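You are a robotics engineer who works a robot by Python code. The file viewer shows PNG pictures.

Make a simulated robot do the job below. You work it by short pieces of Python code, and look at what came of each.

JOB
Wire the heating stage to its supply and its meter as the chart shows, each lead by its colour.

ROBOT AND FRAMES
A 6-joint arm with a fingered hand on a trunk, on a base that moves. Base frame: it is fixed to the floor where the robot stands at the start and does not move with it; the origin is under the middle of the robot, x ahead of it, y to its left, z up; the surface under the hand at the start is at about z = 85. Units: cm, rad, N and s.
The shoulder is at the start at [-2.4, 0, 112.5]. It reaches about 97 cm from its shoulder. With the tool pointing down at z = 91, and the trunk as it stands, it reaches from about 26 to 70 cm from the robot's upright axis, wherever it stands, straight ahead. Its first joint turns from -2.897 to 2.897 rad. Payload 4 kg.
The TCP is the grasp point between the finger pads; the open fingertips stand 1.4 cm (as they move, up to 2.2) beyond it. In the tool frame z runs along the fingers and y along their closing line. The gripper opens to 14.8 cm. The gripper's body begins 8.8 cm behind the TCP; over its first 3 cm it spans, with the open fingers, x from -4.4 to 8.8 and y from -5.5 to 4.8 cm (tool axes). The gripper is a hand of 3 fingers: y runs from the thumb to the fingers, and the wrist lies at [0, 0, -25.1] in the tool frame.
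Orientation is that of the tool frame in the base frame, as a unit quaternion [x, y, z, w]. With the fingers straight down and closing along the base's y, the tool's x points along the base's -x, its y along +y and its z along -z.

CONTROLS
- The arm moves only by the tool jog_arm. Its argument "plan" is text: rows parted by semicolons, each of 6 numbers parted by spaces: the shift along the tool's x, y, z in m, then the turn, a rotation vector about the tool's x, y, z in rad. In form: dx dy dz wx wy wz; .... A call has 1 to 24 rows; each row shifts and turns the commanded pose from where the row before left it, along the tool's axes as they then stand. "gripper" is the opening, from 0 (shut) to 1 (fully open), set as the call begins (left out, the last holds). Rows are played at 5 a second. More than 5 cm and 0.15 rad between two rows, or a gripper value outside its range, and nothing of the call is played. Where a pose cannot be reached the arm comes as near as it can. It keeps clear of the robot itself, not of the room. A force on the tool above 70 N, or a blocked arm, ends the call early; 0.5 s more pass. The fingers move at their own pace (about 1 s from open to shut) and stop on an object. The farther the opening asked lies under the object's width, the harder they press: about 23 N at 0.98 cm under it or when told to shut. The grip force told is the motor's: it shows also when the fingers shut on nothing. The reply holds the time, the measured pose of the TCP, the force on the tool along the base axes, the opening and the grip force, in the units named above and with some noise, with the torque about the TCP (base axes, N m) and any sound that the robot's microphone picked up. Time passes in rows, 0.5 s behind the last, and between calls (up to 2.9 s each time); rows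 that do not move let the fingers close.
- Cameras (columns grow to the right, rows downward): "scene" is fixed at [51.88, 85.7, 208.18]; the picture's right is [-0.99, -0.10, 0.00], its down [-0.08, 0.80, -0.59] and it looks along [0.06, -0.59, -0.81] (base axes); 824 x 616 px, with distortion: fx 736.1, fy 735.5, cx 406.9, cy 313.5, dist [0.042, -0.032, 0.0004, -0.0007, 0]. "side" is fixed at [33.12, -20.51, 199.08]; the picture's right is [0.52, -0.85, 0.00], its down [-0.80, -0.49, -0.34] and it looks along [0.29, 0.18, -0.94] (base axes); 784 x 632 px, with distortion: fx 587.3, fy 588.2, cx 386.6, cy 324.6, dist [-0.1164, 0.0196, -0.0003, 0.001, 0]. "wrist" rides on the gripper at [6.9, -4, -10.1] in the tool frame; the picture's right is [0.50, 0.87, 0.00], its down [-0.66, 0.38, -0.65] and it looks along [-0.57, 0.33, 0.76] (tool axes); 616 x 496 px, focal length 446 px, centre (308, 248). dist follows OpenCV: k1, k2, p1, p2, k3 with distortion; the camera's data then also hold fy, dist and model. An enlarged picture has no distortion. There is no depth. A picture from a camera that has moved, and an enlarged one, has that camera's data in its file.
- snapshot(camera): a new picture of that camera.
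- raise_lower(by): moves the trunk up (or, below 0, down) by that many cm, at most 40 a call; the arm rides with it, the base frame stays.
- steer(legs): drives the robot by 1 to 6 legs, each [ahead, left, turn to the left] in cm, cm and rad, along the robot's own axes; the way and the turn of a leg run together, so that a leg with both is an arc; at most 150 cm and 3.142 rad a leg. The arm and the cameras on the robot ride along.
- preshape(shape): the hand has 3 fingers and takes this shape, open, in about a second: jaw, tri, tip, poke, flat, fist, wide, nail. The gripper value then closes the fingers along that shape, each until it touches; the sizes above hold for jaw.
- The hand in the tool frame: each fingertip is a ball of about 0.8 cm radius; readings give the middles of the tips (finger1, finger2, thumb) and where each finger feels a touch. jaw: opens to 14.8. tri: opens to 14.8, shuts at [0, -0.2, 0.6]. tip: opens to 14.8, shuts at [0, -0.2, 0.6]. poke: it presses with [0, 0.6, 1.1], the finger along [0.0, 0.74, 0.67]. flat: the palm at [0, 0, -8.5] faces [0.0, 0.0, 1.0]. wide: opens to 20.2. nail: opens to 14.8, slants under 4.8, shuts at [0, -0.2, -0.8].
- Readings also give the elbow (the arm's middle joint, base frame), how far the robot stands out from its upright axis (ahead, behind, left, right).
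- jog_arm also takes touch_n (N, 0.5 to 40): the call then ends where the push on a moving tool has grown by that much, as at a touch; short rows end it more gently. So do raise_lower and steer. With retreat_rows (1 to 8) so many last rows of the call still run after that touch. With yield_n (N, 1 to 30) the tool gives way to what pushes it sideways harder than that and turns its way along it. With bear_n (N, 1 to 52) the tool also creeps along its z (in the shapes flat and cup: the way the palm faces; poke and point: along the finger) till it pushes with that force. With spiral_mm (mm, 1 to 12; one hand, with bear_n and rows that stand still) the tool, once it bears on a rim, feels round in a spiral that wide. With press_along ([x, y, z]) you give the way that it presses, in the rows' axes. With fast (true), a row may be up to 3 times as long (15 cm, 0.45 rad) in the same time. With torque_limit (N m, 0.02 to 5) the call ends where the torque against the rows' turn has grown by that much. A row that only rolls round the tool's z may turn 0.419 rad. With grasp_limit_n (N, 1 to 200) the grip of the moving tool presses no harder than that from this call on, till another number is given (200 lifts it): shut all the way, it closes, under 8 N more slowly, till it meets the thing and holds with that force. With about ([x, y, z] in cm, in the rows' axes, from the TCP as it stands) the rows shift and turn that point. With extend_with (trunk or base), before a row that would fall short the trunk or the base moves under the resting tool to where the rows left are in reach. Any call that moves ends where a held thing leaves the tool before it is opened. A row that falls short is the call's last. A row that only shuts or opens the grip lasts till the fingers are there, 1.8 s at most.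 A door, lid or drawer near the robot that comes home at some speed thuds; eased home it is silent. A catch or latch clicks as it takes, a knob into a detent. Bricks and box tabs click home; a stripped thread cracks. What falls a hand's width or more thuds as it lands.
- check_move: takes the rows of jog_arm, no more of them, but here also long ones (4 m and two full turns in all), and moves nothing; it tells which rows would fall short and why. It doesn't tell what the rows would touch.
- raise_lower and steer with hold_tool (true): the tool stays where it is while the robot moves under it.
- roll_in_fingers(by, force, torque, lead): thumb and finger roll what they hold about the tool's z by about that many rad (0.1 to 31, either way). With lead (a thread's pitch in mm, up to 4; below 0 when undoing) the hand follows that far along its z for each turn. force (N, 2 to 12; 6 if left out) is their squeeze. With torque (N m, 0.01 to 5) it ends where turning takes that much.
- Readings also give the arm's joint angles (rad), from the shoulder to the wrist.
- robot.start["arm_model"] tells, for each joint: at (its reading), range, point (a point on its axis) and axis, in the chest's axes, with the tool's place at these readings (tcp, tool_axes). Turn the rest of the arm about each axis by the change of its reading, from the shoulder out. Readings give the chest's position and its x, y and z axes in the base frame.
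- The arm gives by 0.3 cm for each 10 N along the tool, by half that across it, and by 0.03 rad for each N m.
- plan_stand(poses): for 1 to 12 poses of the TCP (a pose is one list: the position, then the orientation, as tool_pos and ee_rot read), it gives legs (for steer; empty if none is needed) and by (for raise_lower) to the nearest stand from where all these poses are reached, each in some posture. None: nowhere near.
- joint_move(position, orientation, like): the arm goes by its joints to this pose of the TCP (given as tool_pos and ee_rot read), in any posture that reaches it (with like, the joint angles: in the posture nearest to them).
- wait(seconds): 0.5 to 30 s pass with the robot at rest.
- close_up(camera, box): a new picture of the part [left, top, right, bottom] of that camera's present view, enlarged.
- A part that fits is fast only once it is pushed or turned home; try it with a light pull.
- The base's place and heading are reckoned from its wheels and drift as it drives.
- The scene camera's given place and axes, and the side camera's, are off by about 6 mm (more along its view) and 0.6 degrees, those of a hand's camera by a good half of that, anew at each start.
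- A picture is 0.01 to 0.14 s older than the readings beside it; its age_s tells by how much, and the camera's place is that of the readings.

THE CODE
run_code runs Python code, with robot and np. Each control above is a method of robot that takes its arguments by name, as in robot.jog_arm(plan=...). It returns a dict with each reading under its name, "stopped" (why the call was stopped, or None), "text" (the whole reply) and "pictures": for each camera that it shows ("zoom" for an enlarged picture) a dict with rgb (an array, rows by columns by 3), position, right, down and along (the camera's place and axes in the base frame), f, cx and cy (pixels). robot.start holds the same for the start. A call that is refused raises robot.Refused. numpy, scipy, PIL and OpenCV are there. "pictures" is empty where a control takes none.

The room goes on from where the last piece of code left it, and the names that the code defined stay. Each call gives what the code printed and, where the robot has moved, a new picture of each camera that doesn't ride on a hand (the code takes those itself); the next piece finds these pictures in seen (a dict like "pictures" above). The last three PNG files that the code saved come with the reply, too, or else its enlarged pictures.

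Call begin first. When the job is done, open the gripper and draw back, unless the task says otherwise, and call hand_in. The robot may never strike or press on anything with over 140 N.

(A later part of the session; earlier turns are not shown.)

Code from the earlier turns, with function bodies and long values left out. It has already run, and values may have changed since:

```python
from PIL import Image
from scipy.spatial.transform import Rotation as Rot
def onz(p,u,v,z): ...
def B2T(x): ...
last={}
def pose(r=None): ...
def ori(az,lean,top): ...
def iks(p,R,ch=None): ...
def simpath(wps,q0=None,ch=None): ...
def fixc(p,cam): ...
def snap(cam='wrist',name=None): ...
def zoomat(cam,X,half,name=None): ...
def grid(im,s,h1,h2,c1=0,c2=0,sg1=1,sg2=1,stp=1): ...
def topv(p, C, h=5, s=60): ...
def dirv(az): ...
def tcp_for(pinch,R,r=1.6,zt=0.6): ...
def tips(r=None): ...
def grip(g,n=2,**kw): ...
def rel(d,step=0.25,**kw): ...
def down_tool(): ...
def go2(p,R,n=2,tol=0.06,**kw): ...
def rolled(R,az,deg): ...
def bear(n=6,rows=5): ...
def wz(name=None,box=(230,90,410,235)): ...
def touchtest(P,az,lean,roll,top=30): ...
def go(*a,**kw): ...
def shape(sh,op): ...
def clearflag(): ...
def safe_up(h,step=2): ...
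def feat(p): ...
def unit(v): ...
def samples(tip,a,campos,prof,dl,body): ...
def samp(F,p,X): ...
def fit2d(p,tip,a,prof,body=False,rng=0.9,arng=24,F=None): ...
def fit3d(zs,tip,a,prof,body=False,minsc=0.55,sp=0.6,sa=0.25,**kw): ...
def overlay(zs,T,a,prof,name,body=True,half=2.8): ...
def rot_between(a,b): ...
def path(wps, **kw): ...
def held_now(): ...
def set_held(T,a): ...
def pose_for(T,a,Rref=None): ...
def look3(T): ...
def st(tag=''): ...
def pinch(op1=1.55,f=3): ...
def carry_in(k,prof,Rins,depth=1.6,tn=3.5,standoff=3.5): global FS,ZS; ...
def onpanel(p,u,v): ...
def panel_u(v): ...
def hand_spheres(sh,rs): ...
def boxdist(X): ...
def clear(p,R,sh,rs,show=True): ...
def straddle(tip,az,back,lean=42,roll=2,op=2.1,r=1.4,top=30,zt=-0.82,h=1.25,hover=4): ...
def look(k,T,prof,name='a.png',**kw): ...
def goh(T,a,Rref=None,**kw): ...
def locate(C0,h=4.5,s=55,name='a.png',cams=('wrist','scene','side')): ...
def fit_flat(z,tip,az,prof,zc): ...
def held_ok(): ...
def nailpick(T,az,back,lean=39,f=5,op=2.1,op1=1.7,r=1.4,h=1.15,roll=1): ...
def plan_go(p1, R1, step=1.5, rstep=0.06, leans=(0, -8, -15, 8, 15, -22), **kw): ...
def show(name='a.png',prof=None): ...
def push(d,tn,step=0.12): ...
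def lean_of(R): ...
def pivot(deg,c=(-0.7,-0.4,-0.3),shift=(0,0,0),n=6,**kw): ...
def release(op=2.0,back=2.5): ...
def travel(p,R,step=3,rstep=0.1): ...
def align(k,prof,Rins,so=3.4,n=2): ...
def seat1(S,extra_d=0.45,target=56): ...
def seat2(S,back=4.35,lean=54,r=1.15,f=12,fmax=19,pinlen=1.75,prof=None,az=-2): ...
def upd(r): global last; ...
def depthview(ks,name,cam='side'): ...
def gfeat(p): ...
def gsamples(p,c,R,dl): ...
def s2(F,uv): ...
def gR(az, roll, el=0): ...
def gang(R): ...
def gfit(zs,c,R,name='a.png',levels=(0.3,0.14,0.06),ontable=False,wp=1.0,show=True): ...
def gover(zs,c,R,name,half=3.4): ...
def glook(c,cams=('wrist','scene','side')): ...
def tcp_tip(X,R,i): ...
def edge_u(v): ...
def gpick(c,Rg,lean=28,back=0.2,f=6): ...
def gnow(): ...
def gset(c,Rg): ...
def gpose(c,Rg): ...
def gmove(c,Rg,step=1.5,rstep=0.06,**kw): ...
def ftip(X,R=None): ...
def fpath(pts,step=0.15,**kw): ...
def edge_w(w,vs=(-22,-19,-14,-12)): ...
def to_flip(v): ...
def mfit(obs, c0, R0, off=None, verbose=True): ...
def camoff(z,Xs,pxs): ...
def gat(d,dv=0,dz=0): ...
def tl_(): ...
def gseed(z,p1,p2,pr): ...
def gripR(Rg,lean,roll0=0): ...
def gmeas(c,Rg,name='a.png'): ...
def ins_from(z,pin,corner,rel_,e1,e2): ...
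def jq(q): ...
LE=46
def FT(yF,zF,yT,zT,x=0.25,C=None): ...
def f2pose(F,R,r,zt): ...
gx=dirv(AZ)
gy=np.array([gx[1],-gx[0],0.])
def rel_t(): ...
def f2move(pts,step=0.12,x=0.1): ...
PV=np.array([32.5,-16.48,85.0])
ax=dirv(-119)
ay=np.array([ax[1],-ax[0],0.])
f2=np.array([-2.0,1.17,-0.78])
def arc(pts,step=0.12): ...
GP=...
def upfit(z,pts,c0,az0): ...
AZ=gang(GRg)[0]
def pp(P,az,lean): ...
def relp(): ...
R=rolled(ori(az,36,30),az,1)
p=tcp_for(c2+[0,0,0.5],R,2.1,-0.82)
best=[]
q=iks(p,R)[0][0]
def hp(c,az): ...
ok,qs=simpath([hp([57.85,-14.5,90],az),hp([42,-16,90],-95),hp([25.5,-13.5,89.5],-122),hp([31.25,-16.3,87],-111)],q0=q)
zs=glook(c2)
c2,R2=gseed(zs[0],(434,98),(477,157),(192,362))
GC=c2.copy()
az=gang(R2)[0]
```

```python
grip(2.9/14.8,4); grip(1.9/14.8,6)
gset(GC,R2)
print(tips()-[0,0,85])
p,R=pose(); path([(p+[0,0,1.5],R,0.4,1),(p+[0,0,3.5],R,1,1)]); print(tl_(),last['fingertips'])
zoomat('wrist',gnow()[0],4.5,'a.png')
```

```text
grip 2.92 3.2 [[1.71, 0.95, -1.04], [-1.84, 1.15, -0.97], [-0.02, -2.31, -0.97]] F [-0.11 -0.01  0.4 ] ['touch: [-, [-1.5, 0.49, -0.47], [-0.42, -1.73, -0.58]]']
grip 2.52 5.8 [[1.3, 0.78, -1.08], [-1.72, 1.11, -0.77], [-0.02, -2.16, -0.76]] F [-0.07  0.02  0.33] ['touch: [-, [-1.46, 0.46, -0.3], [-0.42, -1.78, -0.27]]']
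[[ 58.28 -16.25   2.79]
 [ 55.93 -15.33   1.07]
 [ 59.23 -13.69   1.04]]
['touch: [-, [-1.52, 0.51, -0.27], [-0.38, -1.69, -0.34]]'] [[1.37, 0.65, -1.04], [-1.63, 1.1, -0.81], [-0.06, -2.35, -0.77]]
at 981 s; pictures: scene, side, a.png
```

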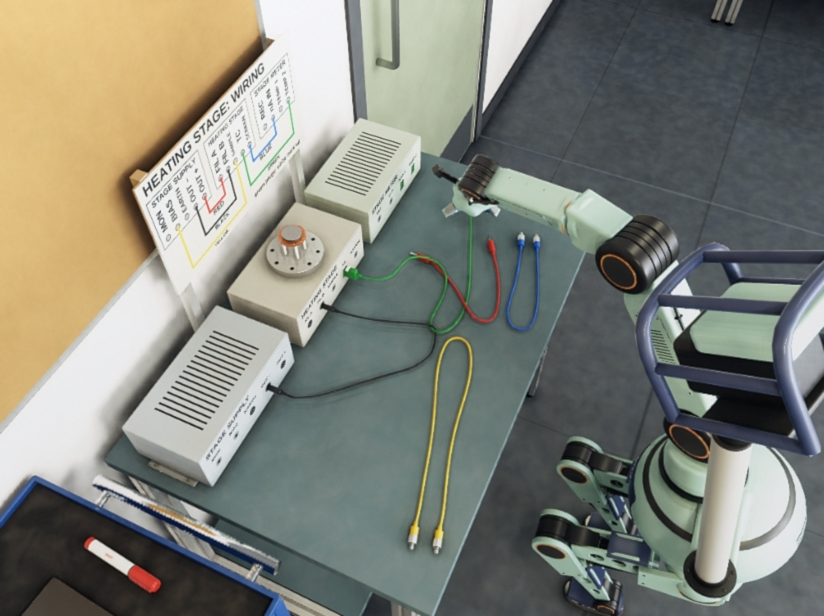

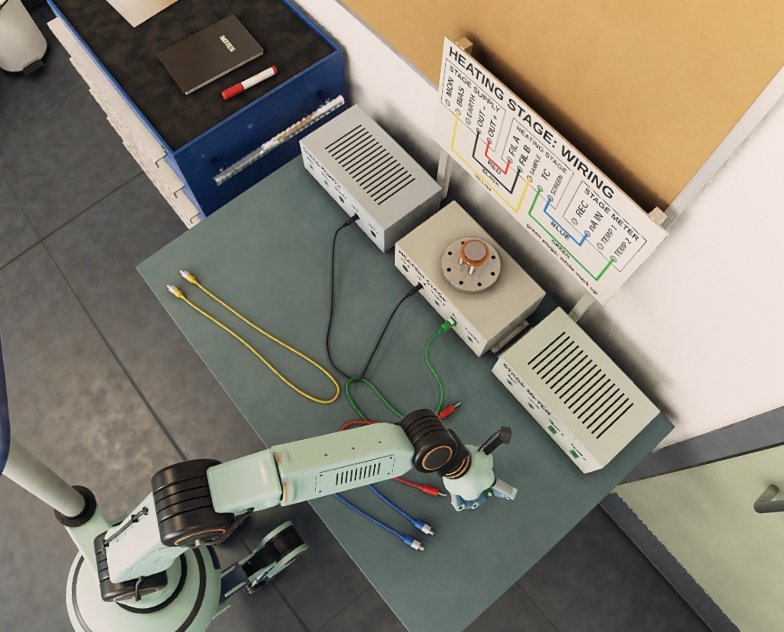

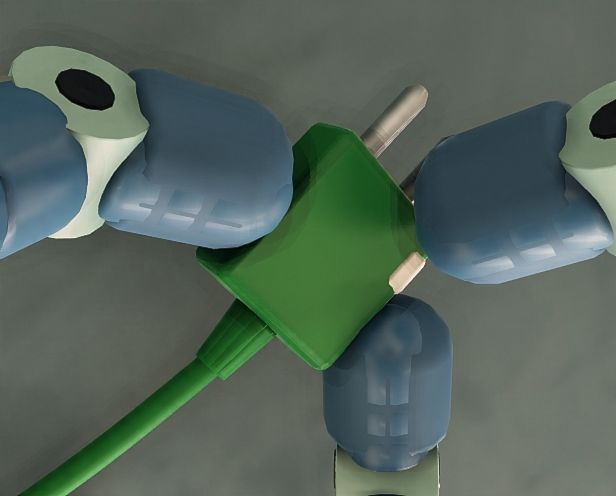

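```python
wps=[gpose([50,-15.5,92],gR(-80,0)),gpose([38,-15.5,92],gR(-103,0)),gpose([25.5,-13.5,90],gR(-122,0)),gpose([31.3,-16.3,87],gR(-111,0))]
ok,qs=simpath(wps); print(ok,qs.min(0),qs.max(0))
assert ok
path([(w[0],w[1],1.5,0.06) for w in wps[:2]]); print(tl_(),B2T(last['force'])); held_ok()
snap('scene','b.png')
path([(w[0],w[1],1.2,0.06) for w in wps[2:]]); print(tl_(),B2T(last['force'])); held_ok()
w=zoomat('wrist',gnow()[0],4.5,'a.png'); print(gnow()[0])
```

```text
True [ 0.4  -0.13  0.    1.35  2.55 -1.1  -1.07] [ 0.6   0.32  0.    2.    2.7  -0.83 -0.28]
['touch: [-, [-1.67, 0.33, -0.18], [-0.35, -1.71, -0.32]]'] [ 0.32  0.95 -0.6 ]
['touch: [-, [-1.6, 0.38, -0.28], [-0.44, -1.84, -0.33]]'] [ 0.57 -0.44 -0.3 ]
[ 31.45 -16.51  86.96]
at 989 s; pictures: scene, side, b.png, a.png
```

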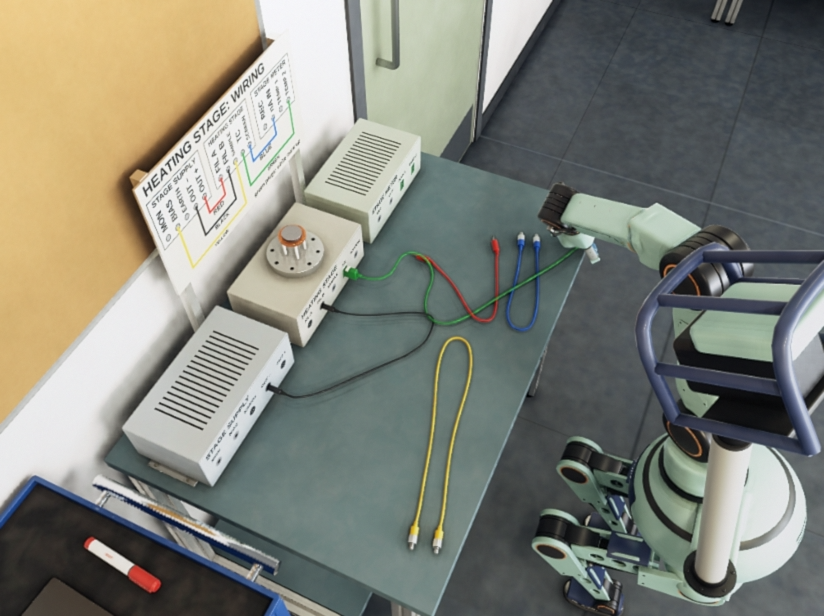

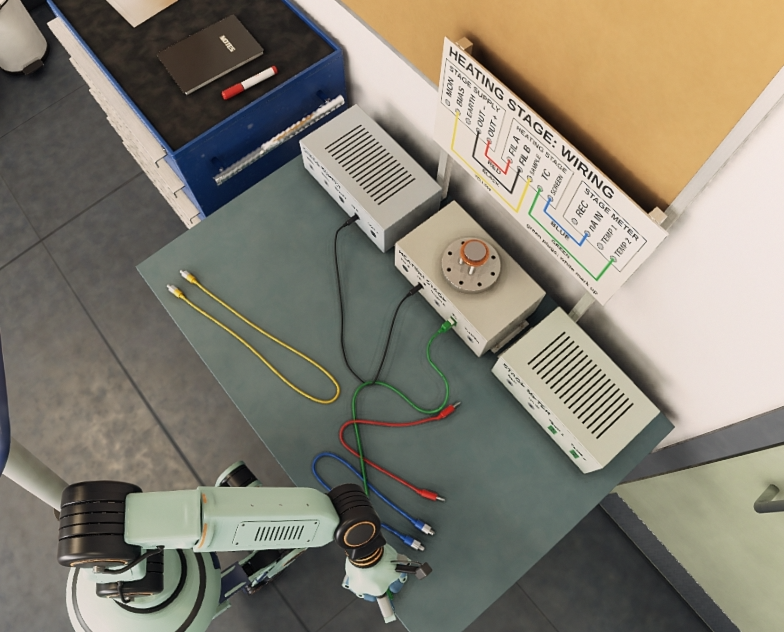

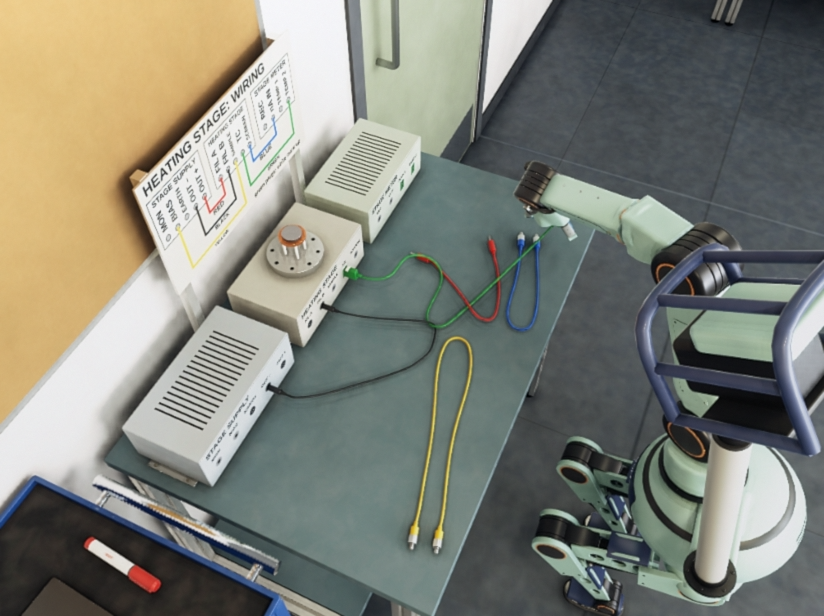

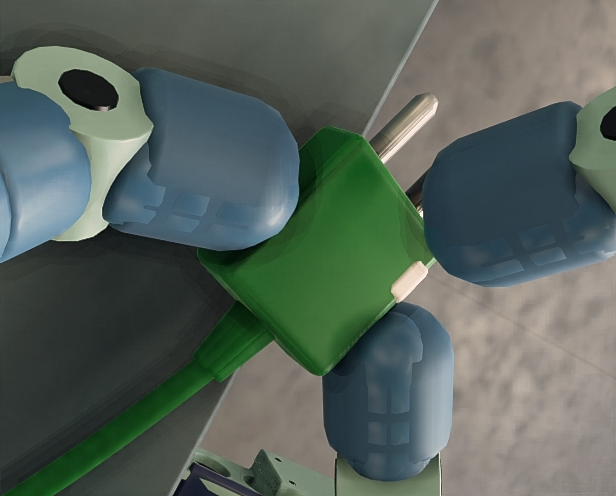

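```python
pt,Rt=gpose([31.3,-16.3,86.2],gR(-111,0)); go2(pt,Rt,step=0.5)
r=rel([0,0,-1.0],step=0.12,touch_n=2,quiet=True); print(gnow()[0],tips()-[0,0,85],tl_())
w=zoomat('wrist',gnow()[0],4.5,'a.png')
```

```text
go2 err [-0.11 -0.06  0.05] ang 0.002 F [ 0.95  0.   -1.  ] ['touch: [-, [-1.6, 0.39, -0.36], [-0.46, -1.79, -0.31]]']
STOP stopped in row 8: the force on the tool changed by as much as was asked; the commanded pose now lies on the row's line, as far along as the tool got
[ 31.13 -16.36  85.6 ] [[ 30.48 -17.94   2.76]
 [ 29.34 -15.37   1.16]
 [ 33.01 -16.7    0.97]] ['touch: [-, [-1.61, 0.49, -0.38], [-0.43, -1.72, -0.42]]']
at 993 s; pictures: scene, side, a.png
```

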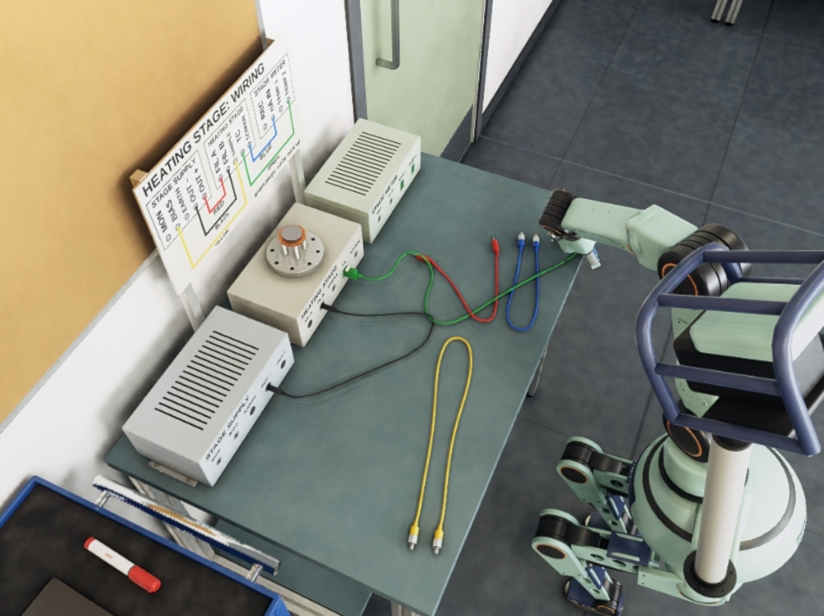

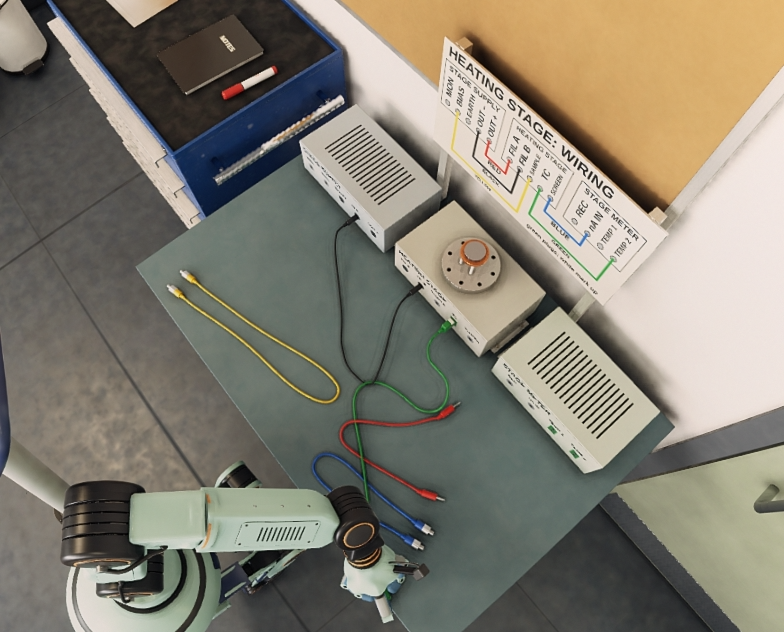

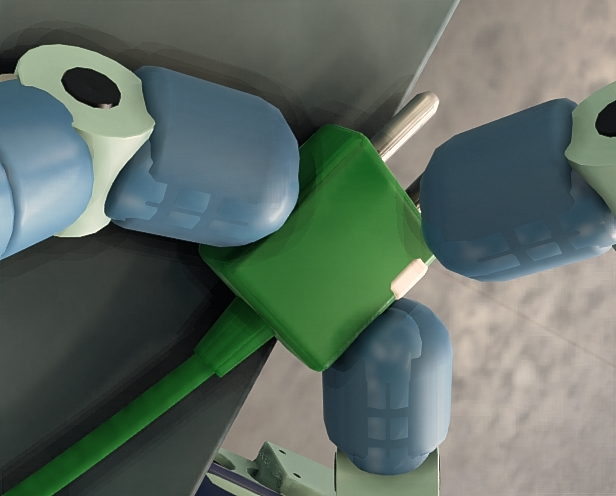

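```python
c,Rg=ins_from(w,(435,96),(320,368),(207,365),(458,0),(190,496))
print(onz(w,458,0,84.9),onz(w,190,496,84.9),onz(w,400,110,84.9),onz(w,275,343,84.9))
```

```text
c [  30.89  -16.46 -110.99] edge 30.44 inside 0.45 [ 0.02 -0.02 -0.05  0.05  0.03 -0.03]
[ 30.38 -20.81  84.9 ] [ 30.51 -11.94  84.9 ] [ 30.38 -18.88  84.9 ] [ 30.43 -14.73  84.9 ]
at 993 s; pictures: none, as the robot has not moved
```

```python
gset(c,Rg)
p,R=pose(); path([(p+[0.05,0,0.45],R,0.25,1),(p+[0.42,0,0.45],R,0.2,1)])
r=rel([0,0,-0.8],step=0.12,touch_n=2,quiet=True); print(gnow()[0],tips()-[0,0,85],tl_())
w=zoomat('wrist',gnow()[0],4.5,'a.png')
```

```text
STOP stopped in row 6: the force on the tool changed by as much as was asked; the commanded pose now lies on the row's line, as far along as the tool got
[ 31.24 -16.42  85.61] [[ 30.84 -17.9    2.77]
 [ 29.71 -15.41   1.13]
 [ 33.28 -16.67   1.08]] ['touch: [-, [-1.61, 0.54, -0.37], [-0.38, -1.72, -0.28]]']
at 996 s; pictures: scene, side, a.png
```

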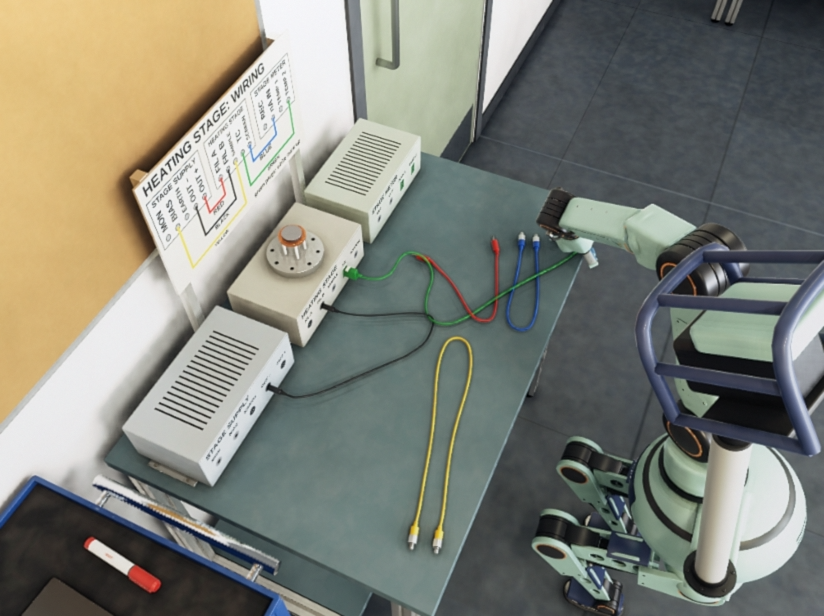

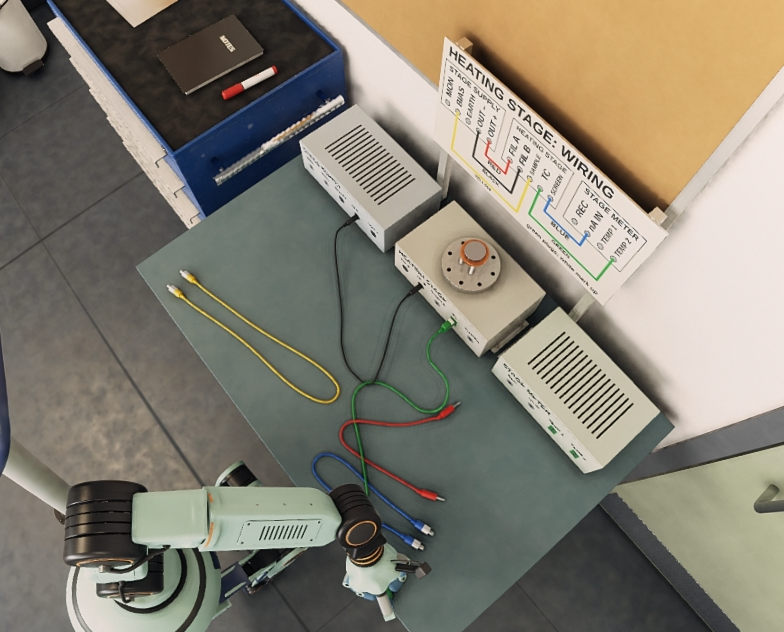

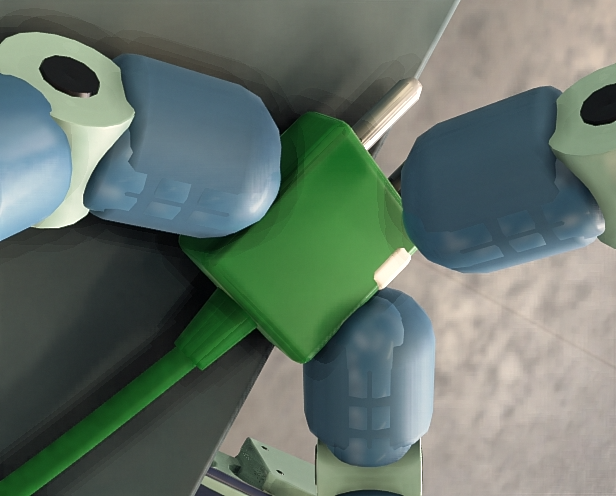

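```python
c,Rg=ins_from(w,(417,84),(302,359),(188,357),(459,0),(192,496))
if c[0]-30.43>0.72:
    grip(3.3/14.8,6)
    w=zoomat('wrist',c,4.5,'a.png')
```

```text
c [  31.38  -16.54 -110.73] edge 30.52 inside 0.86 [ 0.02 -0.03 -0.06  0.06  0.04 -0.03]
grip 3.27 0.0 [[2.15, 1.17, -0.76], [-2.17, 1.27, -0.73], [0.01, -2.54, -0.79]] F [ 0.1  -0.12 -0.09] []
at 998 s; pictures: scene, side, a.png
```

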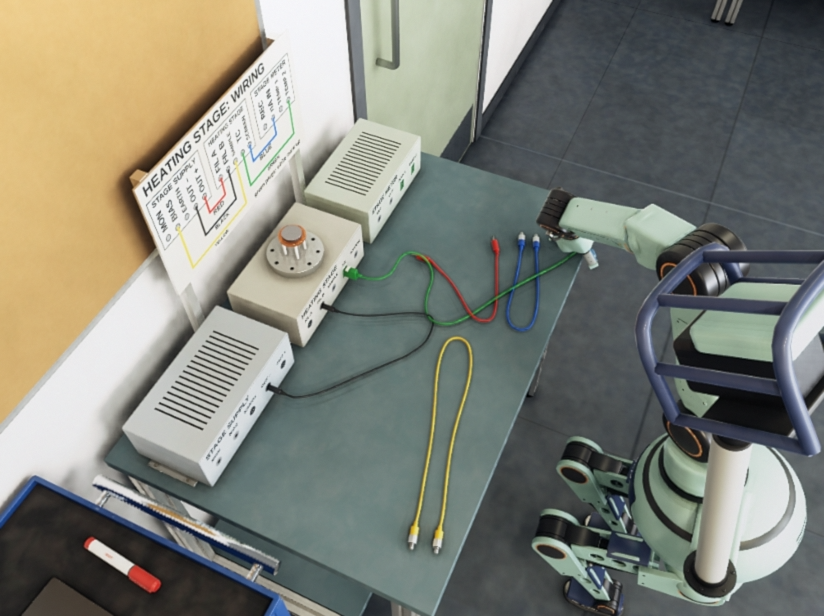

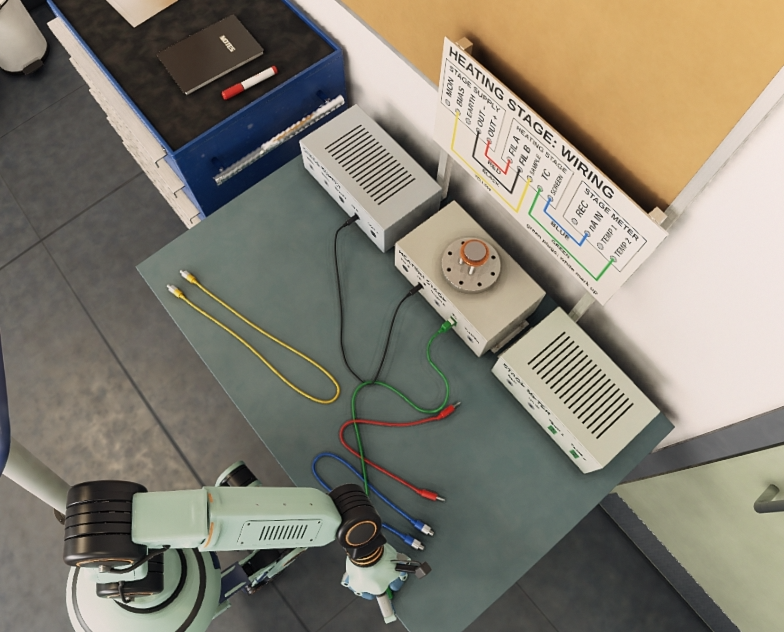

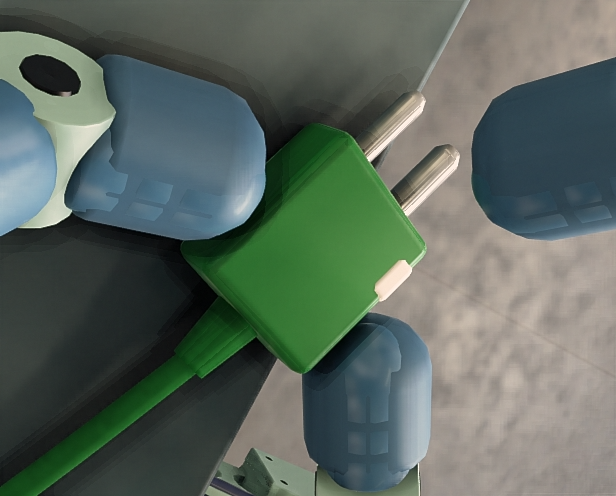

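```python
print('old',GC,AZ,gx,gy,LE,dirv(AZ),dirv(AZ-90),'PV',PV,ax,ay,f2)
c,Rg=ins_from(w,(420,96),(301,370),(187,366),(469,0),(203,496))
GC=c.copy(); AZ=gang(Rg)[0]; gx=dirv(AZ); gy=dirv(AZ-90); LE=46
a=FT(2.55,86.3,-2.55,86.4,x=0); b=FT(2.35,84.15,-2.4,86.3,x=0.15)
print(a[2],b[2],simpath([a[:2],b[:2]])[0]); clear(a[0],a[1],'nail',3.0); 
print(rel_t())
```

```text
old [ 57.76 -14.63  85.6 ] -126.31721945602132 [-0.31 -0.95  0.  ] [-0.95  0.31  0.  ] 46 [-0.59 -0.81  0.  ] [-0.81  0.59  0.  ] PV [ 32.5  -16.48  85.  ] [-0.48 -0.87  0.  ] [-0.87  0.48  0.  ] [-2.    1.17 -0.78]
c [  31.42  -16.53 -111.64] edge 30.5 inside 0.92 [ 0.02 -0.02 -0.06  0.05  0.04 -0.03]
4.193365291005408 4.30295837375297 True
clear box 32.95 body table 0.03 f20
[array([2.42, 0.1 , 3.09]), array([-0.54,  2.33,  0.86]), array([-0.63, -2.06,  0.98])]
at 998 s; pictures: none, as the robot has not moved
```

```python
p,R=pose(); path([(p+[0,0,0.3],R,0.3,1)])
grip(4.4/14.8,5)
go(a[0],a[1],step=0.4,rstep=0.04,quiet=True); print(rel_t(),tl_())
go2(b[0],b[1],step=0.4,rstep=0.05); print(rel_t(),tl_())
r=rel([1.2,0,0],step=0.1,touch_n=2,quiet=True); print(rel_t(),tips()[1],tl_())
w=zoomat('wrist',GC,4.5,'a.png')
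```

```text
grip 4.2 0.1 [[2.57, 1.51, -0.83], [-2.6, 1.51, -0.81], [-0.01, -3.0, -0.85]] F [-0.08 -0.04  0.1 ] []
[array([2.84, 0.24, 4.45]), array([-0.28,  2.74,  1.17]), array([-0.3 , -2.46,  1.31])] []
go2 err [ 0.06 -0.07 -0.  ] ang 0.005 F [ 0.   0.  -0.2] []
[array([3.29, 1.24, 3.17]), array([ 0.2 ,  2.28, -0.85]), array([ 0.17, -2.46,  1.29])] []
STOP stopped in row 9: the force on the tool changed by as much as was asked; the commanded pose now lies on the row's line, as far along as the tool got
[array([2.94, 0.77, 3.1 ]), array([-0.17,  1.86, -0.88]), array([-0.19, -2.92,  1.22])] [ 29.76 -15.69  84.12] ['touch: [-, [-2.59, 0.98, -0.72], -]']
at 1007 s; pictures: scene, side, a.png
```

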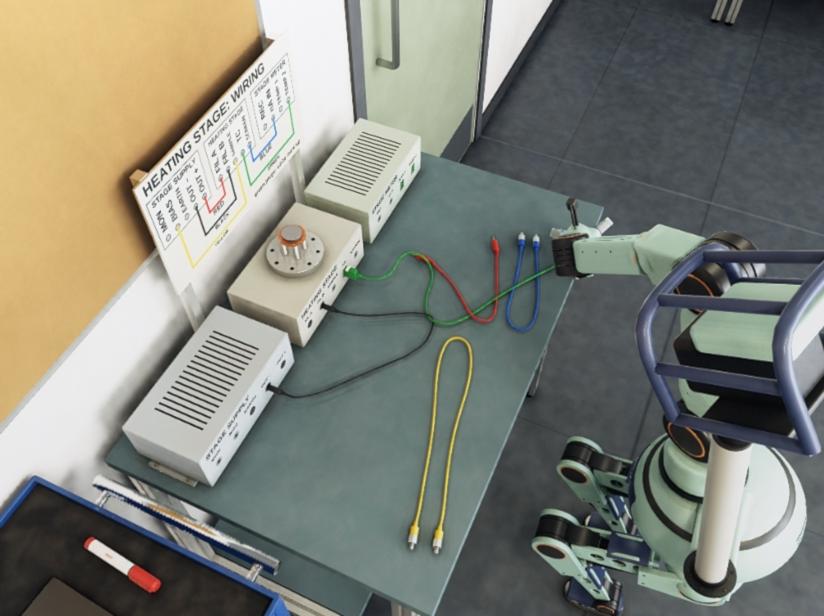

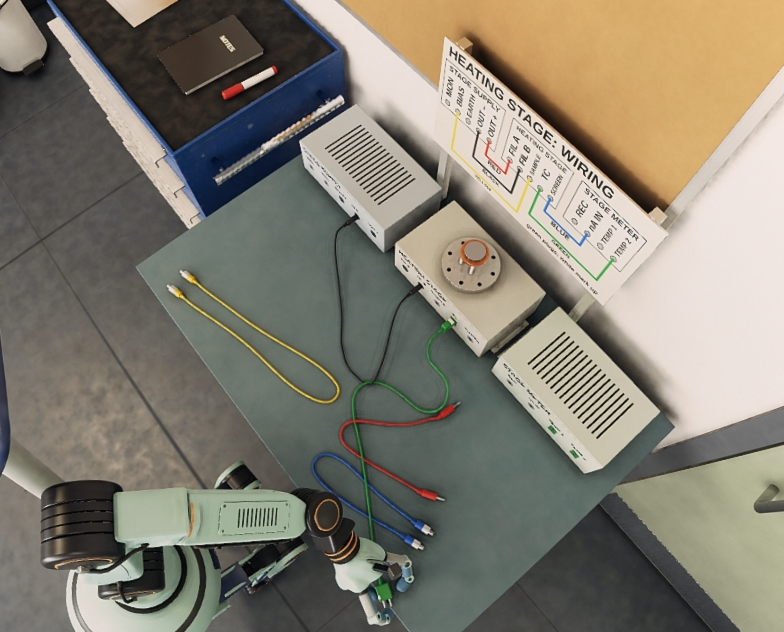

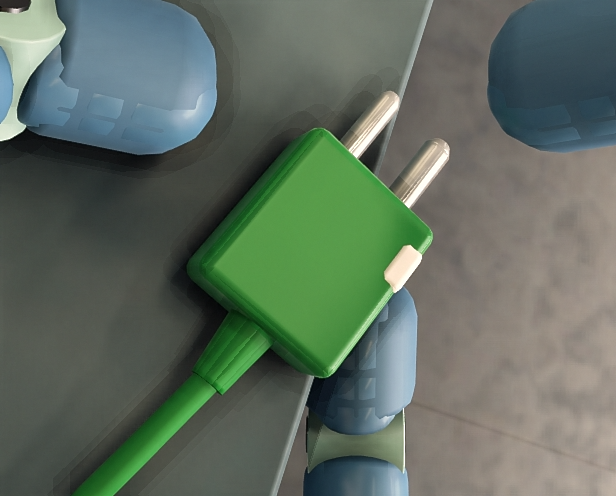

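```python
for yT in (-2.6,-2.0):
    pt,Rt,op=FT(1.65,84.25,yT,86.05,x=0.35)
    go(pt,Rt,step=0.2,rstep=0.03,quiet=True); grip(op/14.8,4); print(op,rel_t(),tl_())
w=zoomat('wrist',GC,4.5,'a.png')
```

```text
grip 3.6 0.2 [[2.34, 1.36, -0.8], [-2.23, 1.43, -0.79], [0.0, -2.74, -0.9]] F [-1.82  0.33 -0.23] ['touch: [-, [-2.22, 0.8, -0.73], -]']
3.7222502294458457 [array([3.44, 0.58, 2.88]), array([ 0.72,  1.63, -0.64]), array([ 0.52, -2.73,  1.18])] ['touch: [-, [-2.22, 0.8, -0.73], -]']
grip 3.08 0.0 [[2.04, 1.15, -0.84], [-2.25, 1.27, -0.73], [-0.04, -2.34, -0.8]] F [-1.25  0.25 -0.13] ['touch: [-, [-2.2, 0.59, -0.68], -]', 'stopped in row 4: the held thing left the tool; the commanded pose is now the measured one']
3.192681282877222 [array([2.66, 1.07, 2.44]), array([ 0.19,  1.88, -0.98]), array([ 0.23, -1.85,  1.02])] ['touch: [-, [-2.2, 0.59, -0.68], -]']
at 1012 s; pictures: scene, side, a.png
```

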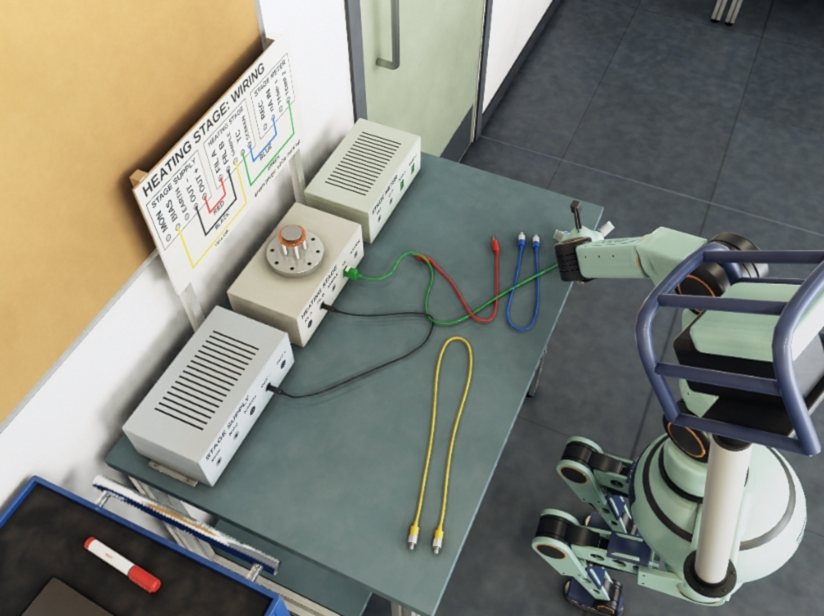

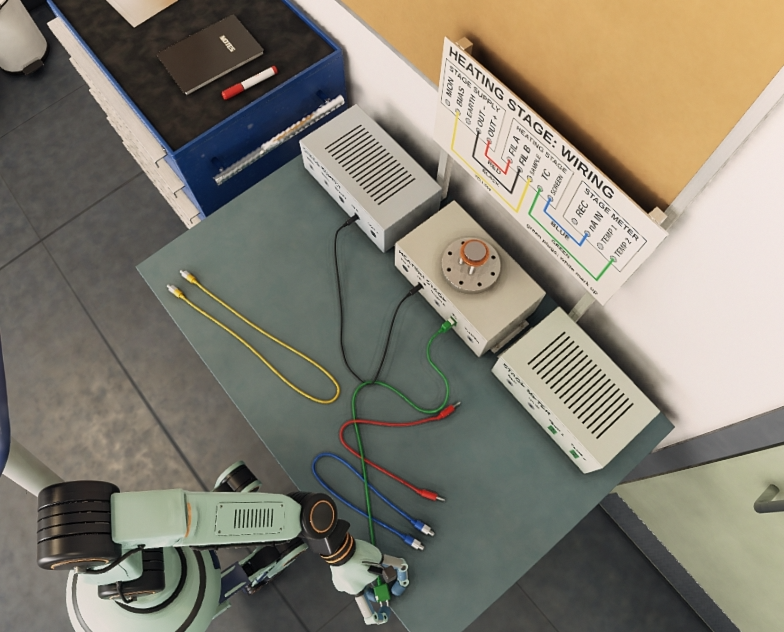

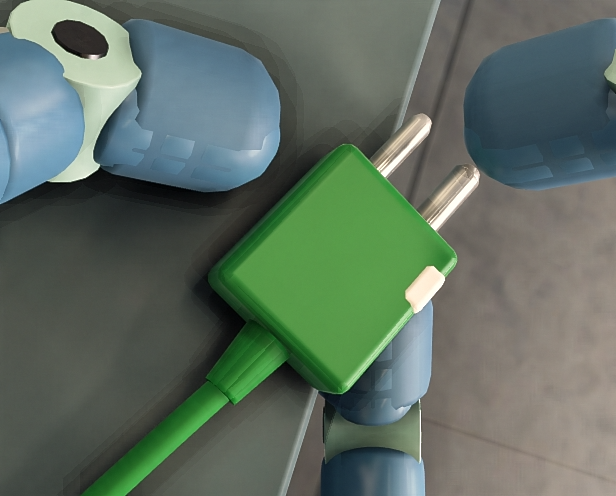

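```python
c,Rg=ins_from(w,(427,118),(340,391),(221,392),(441,0),(283,496))
c3,R3=mfit([(w,(2.78,-0.55,0),(427,118),1),(w,(2.78,0.55,0),(475,169),1),(w,(-2.38,0,0),(221,392),1),(w,(-1.31,1.17,-0.56),(340,391),1),(w,(1.31,1.17,-0.56),(455,258),1),(w,(1.31,-1.17,-0.56),(349,146),1)],c,Rg)
print(gR(AZ,0)); print(tips())
```

```text
c [  30.96  -16.38 -115.87] edge 30.43 inside 0.53 [ 0.01  0.02 -0.03  0.01  0.02 -0.02]
c [ 30.93 -16.39  85.48] az,roll,el [-115.4    0.7    2.4] res [-0.    0.   -0.02 -0.01  0.   -0.03  0.    0.02  0.03  0.02 -0.02 -0.  ]
[[-0.37 -0.93 -0.  ]
 [-0.93  0.37  0.  ]
 [ 0.    0.   -1.  ]]
[[ 29.45 -18.61  87.44]
 [ 29.61 -16.02  84.02]
 [ 33.06 -17.43  86.02]]
at 1012 s; pictures: none, as the robot has not moved
```

```python
GC=np.array([30.95,-16.39,85.6]); AZp=-115.5; gx=dirv(AZp); gy=dirv(AZp-90)
print(rel_t())
f2move([(1.32,-0.1),(1.15,0.4)],x=0.2)
w=zoomat('wrist',GC+[0.3,0,0.4],4.5,'a.png')
```

```text
[array([2.65, 0.4 , 2.44]), array([ 0.24,  1.37, -0.98]), array([ 0.03, -2.35,  1.02])]
[array([2.58, 0.2 , 3.92]), array([0.12, 0.98, 0.94]), array([-0.04, -2.56,  2.49])] ['touch: [-, [-2.6, 0.73, -0.38], -]']
at 1015 s; pictures: scene, side, a.png
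```

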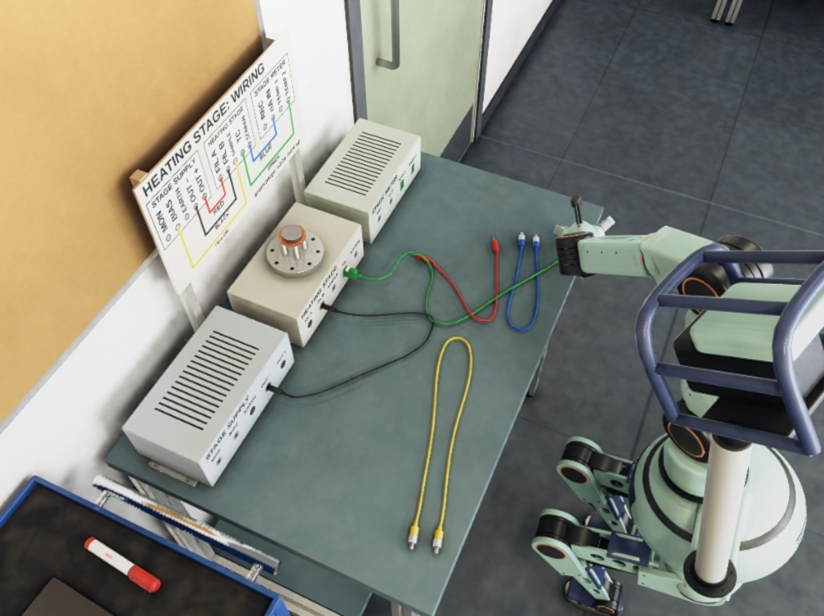

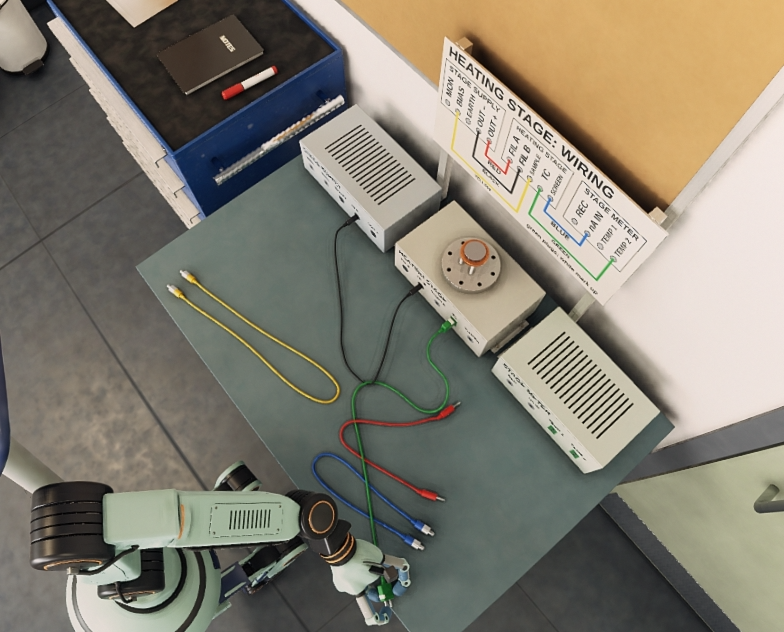

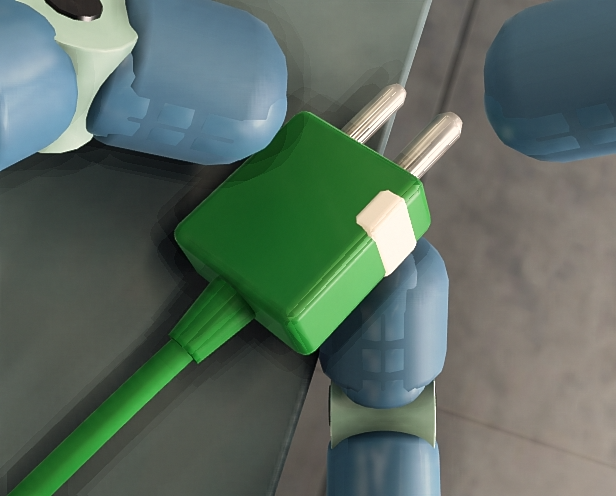

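```python
pts={'rtl':(292,321),'rtr':(308,352),'ftl':(418,180),'ftr':(429,222),'rbl':(177,234),'fbl':(305,113),'lo':(402,89),'up':(458,117),'rel':(184,350)}
c,Rg=mfit([(w,GP[k],px,1) for k,px in pts.items()],GC+[0.3,0,0.5],gR(-115,35))
pv=c+Rg@np.array([0,-1.2,0.6]); print('pivot',pv, c+Rg@np.array([1.3,-1.2,0.6]), c+Rg@np.array([-1.3,-1.2,0.6]))
# slide along the ray so the pivot lies on the table
ray=unit(pv-w['position']); pv=pv+ray*(85-pv[2])/ray[2]; print(pv)
PV=pv.copy(); azp=gang(Rg)[0]; ax=dirv(azp); ay=dirv(azp-90)
d=tips()[1]-PV; print([d@ay,d[2],d@ax], last['fingertips'], AZ)
p,R=pose(); print(np.degrees(Rot.from_matrix(R@ori(AZ,LE,30).T).as_rotvec()@dirv(AZ)))
```

```text
c [ 31.4  -16.63  86.2 ] az,roll,el [-116.1   41.4    1.4] res [-0.06 -0.02  0.04  0.05  0.01  0.    0.04  0.02 -0.   -0.03 -0.02 -0.05 -0.01  0.   -0.04  0.03  0.05 -0.01]
pivot [ 31.83 -16.88  84.96] [ 31.26 -18.05  84.99] [ 32.4  -15.71  84.93]
[ 31.84 -16.87  85.  ]
[np.float64(1.9886417373987375), np.float64(0.9395367026774437), np.float64(0.08812945930320297)] [[2.04, 1.15, -0.84], [-1.9, 1.04, -0.97], [-0.04, -2.34, -0.8]] -111.64211473778175
26.264970188460996
at 1015 s; pictures: none, as the robot has not moved
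```

```python
f2=np.array(last['fingertips'][1])
arc([(1.75,1.4,.2,21),(1.35,1.8,.2,15)])
w=zoomat('wrist',PV+[0,0,1.2],4.5,'a.png')
arc([(1.0,1.9,.2,10),(.6,1.9,.2,7)])
w=zoomat('wrist',PV+[0,0,1.2],4.5,'b.png')
```

```text
[1.54 1.58 0.28] []
[0.7  1.45 0.26] []
at 1019 s; pictures: scene, side, a.png, b.png
```

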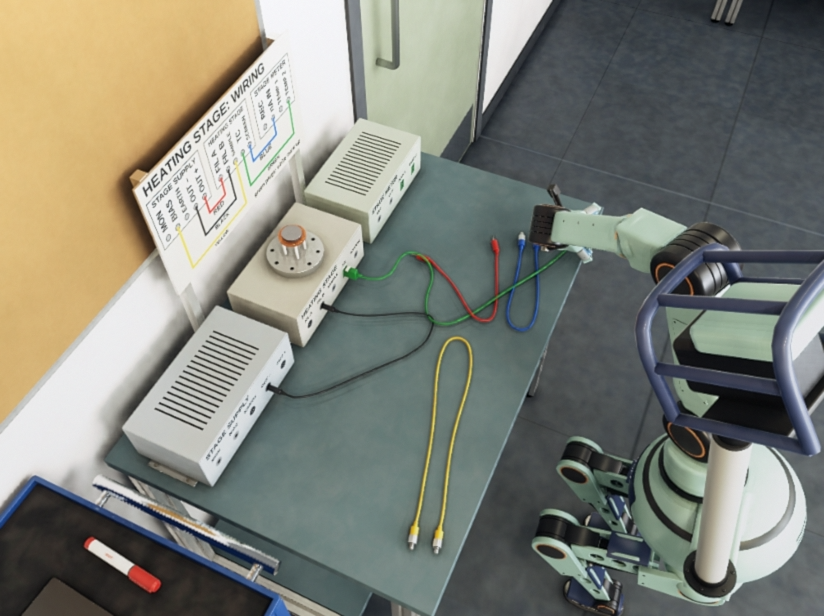

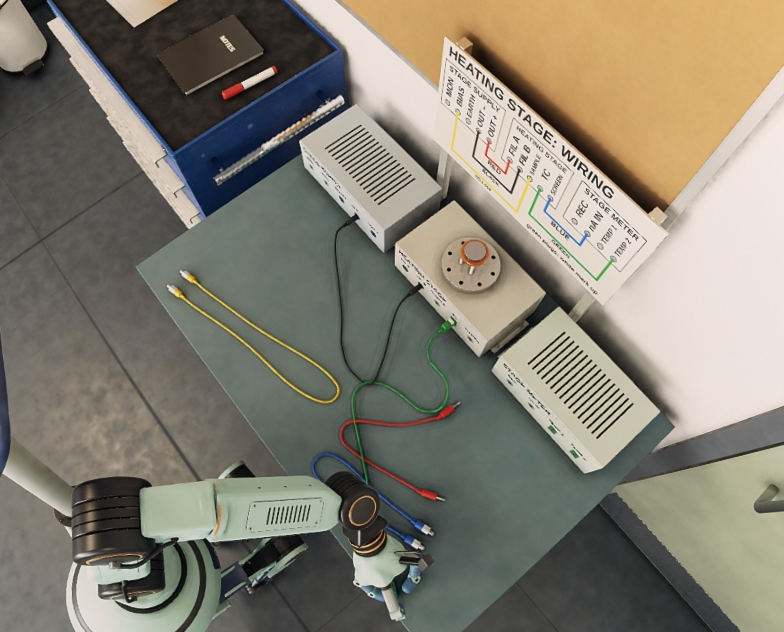

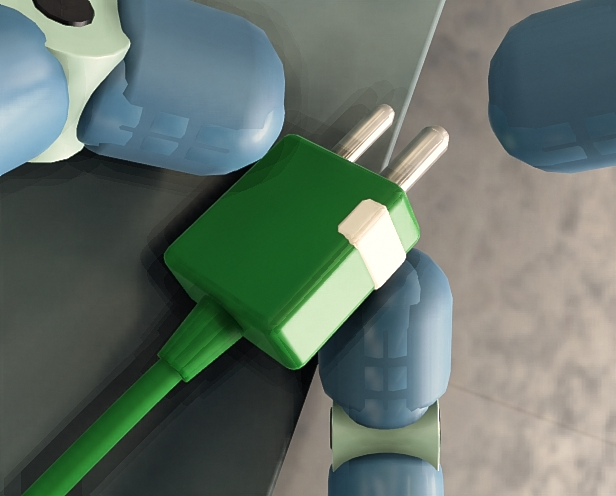

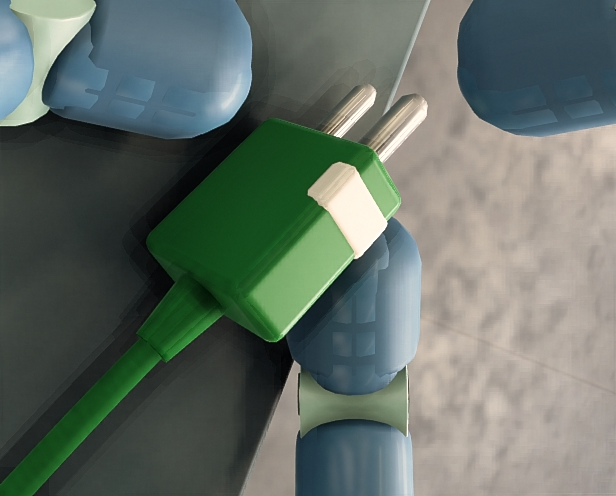

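```python
pts={'rtl':(243,303),'rtr':(275,339),'ftl':(373,150),'ftr':(399,199),'rbl':(148,241),'fbl':(272,120),'lo':(373,89),'up':(423,99),'rel':(151,350)}
c,Rg=mfit([(w,GP[k],px,1) for k,px in pts.items()],PV+[0.4,-0.2,1.2],gR(-116,80))
print(tips(), last['fingertips'], [ (t-c)@Rg for t in tips()])
```

```text
c [ 32.58 -17.02  86.31] az,roll,el [-115.    79.9    1.1] res [-0.08 -0.11  0.06  0.1  -0.03 -0.01  0.07  0.09 -0.01 -0.02 -0.02 -0.06 -0.02 -0.02 -0.03  0.03  0.06 -0.  ]
[[ 31.9  -19.73  89.27]
 [ 31.1  -16.8   86.45]
 [ 34.92 -18.3   86.96]] [[2.04, 1.15, -0.84], [-2.1, 1.24, -0.78], [-0.04, -2.34, -0.8]] [array([ 2.8 ,  2.77, -1.02]), array([0.43, 0.38, 1.39]), array([ 0.18,  0.17, -2.73])]
at 1019 s; pictures: none, as the robot has not moved
```

```python
pv=c+Rg@np.array([0,-1.2,0.6]); print(pv); d=tips()[1]-pv; print(d@ay,d[2],d@ax)
p,R=pose(); path([(p+[0,0,0.4]+ay*0.03,R,0.12,1),(p+[0,0,0.45]-ay*0.33,R,0.1,1)])
d=tips()[1]-pv; print(d@ay,d[2],d@ax,tl_())
w=zoomat('wrist',c,4.5,'a.png')
```

```text
[ 32.23 -16.89  85.02]
1.0493387113330699 1.4267249541127427 0.4215208817206714
0.5923468667140441 1.9761995986920766 0.4788631690232685 []
at 1021 s; pictures: scene, side, a.png
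```

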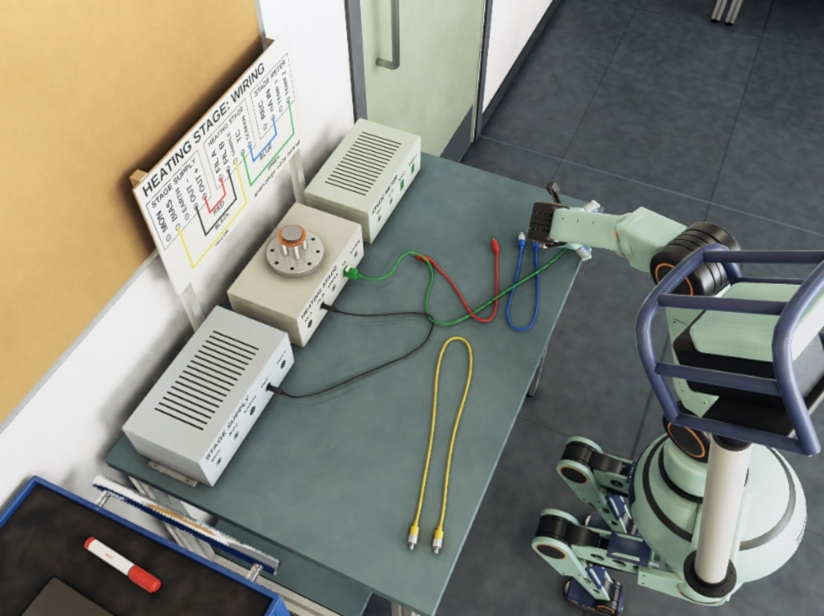

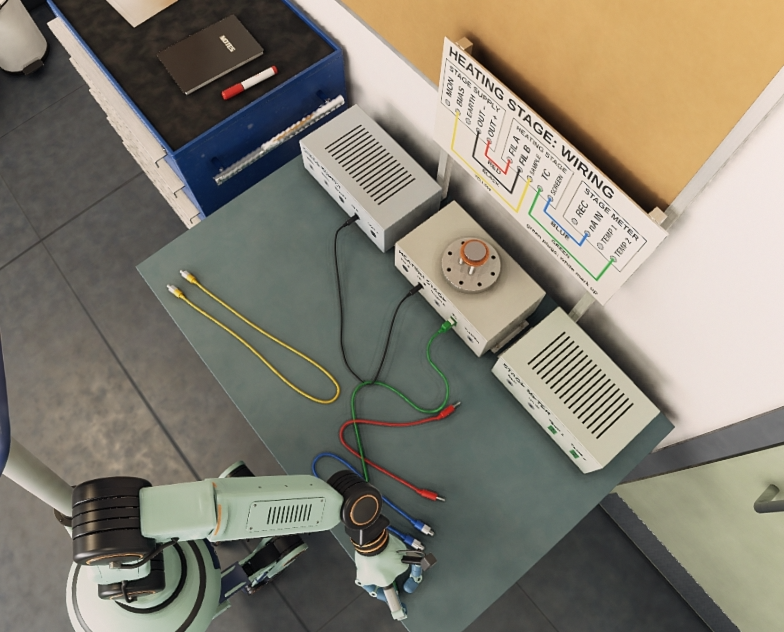

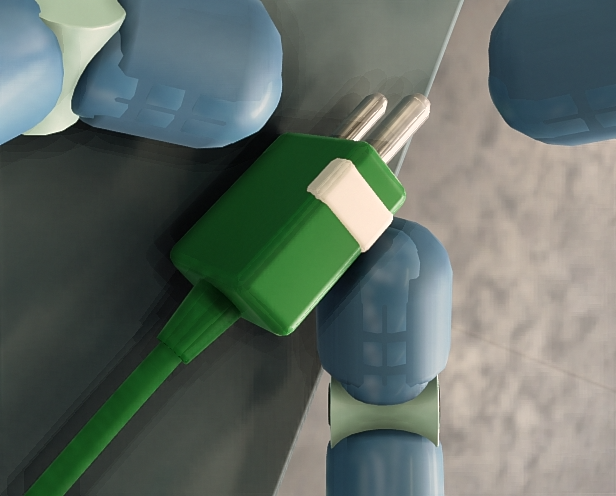

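```python
pts={'rtl':(240,288),'rtr':(284,333),'ftl':(366,142),'ftr':(404,196),'rbl':(172,257),'fbl':(281,135),'lo':(384,98),'up':(427,100),'rel':(174,350)}
c,Rg=mfit([(w,GP[k],px,1) for k,px in pts.items()],c,gR(-116,90))
p,R=pose(); path([(p+ay*0.45,R,0.1,1)])
w=zoomat('wrist',c,4.5,'a.png')
```

```text
c [ 32.92 -17.22  86.09] az,roll,el [-113.7   90.8    0.4] res [-0.05 -0.06  0.06  0.06 -0.03 -0.    0.06  0.03 -0.02 -0.04  0.07 -0.04 -0.03  0.01 -0.07  0.01  0.    0.03]
at 1023 s; pictures: scene, side, a.png
```

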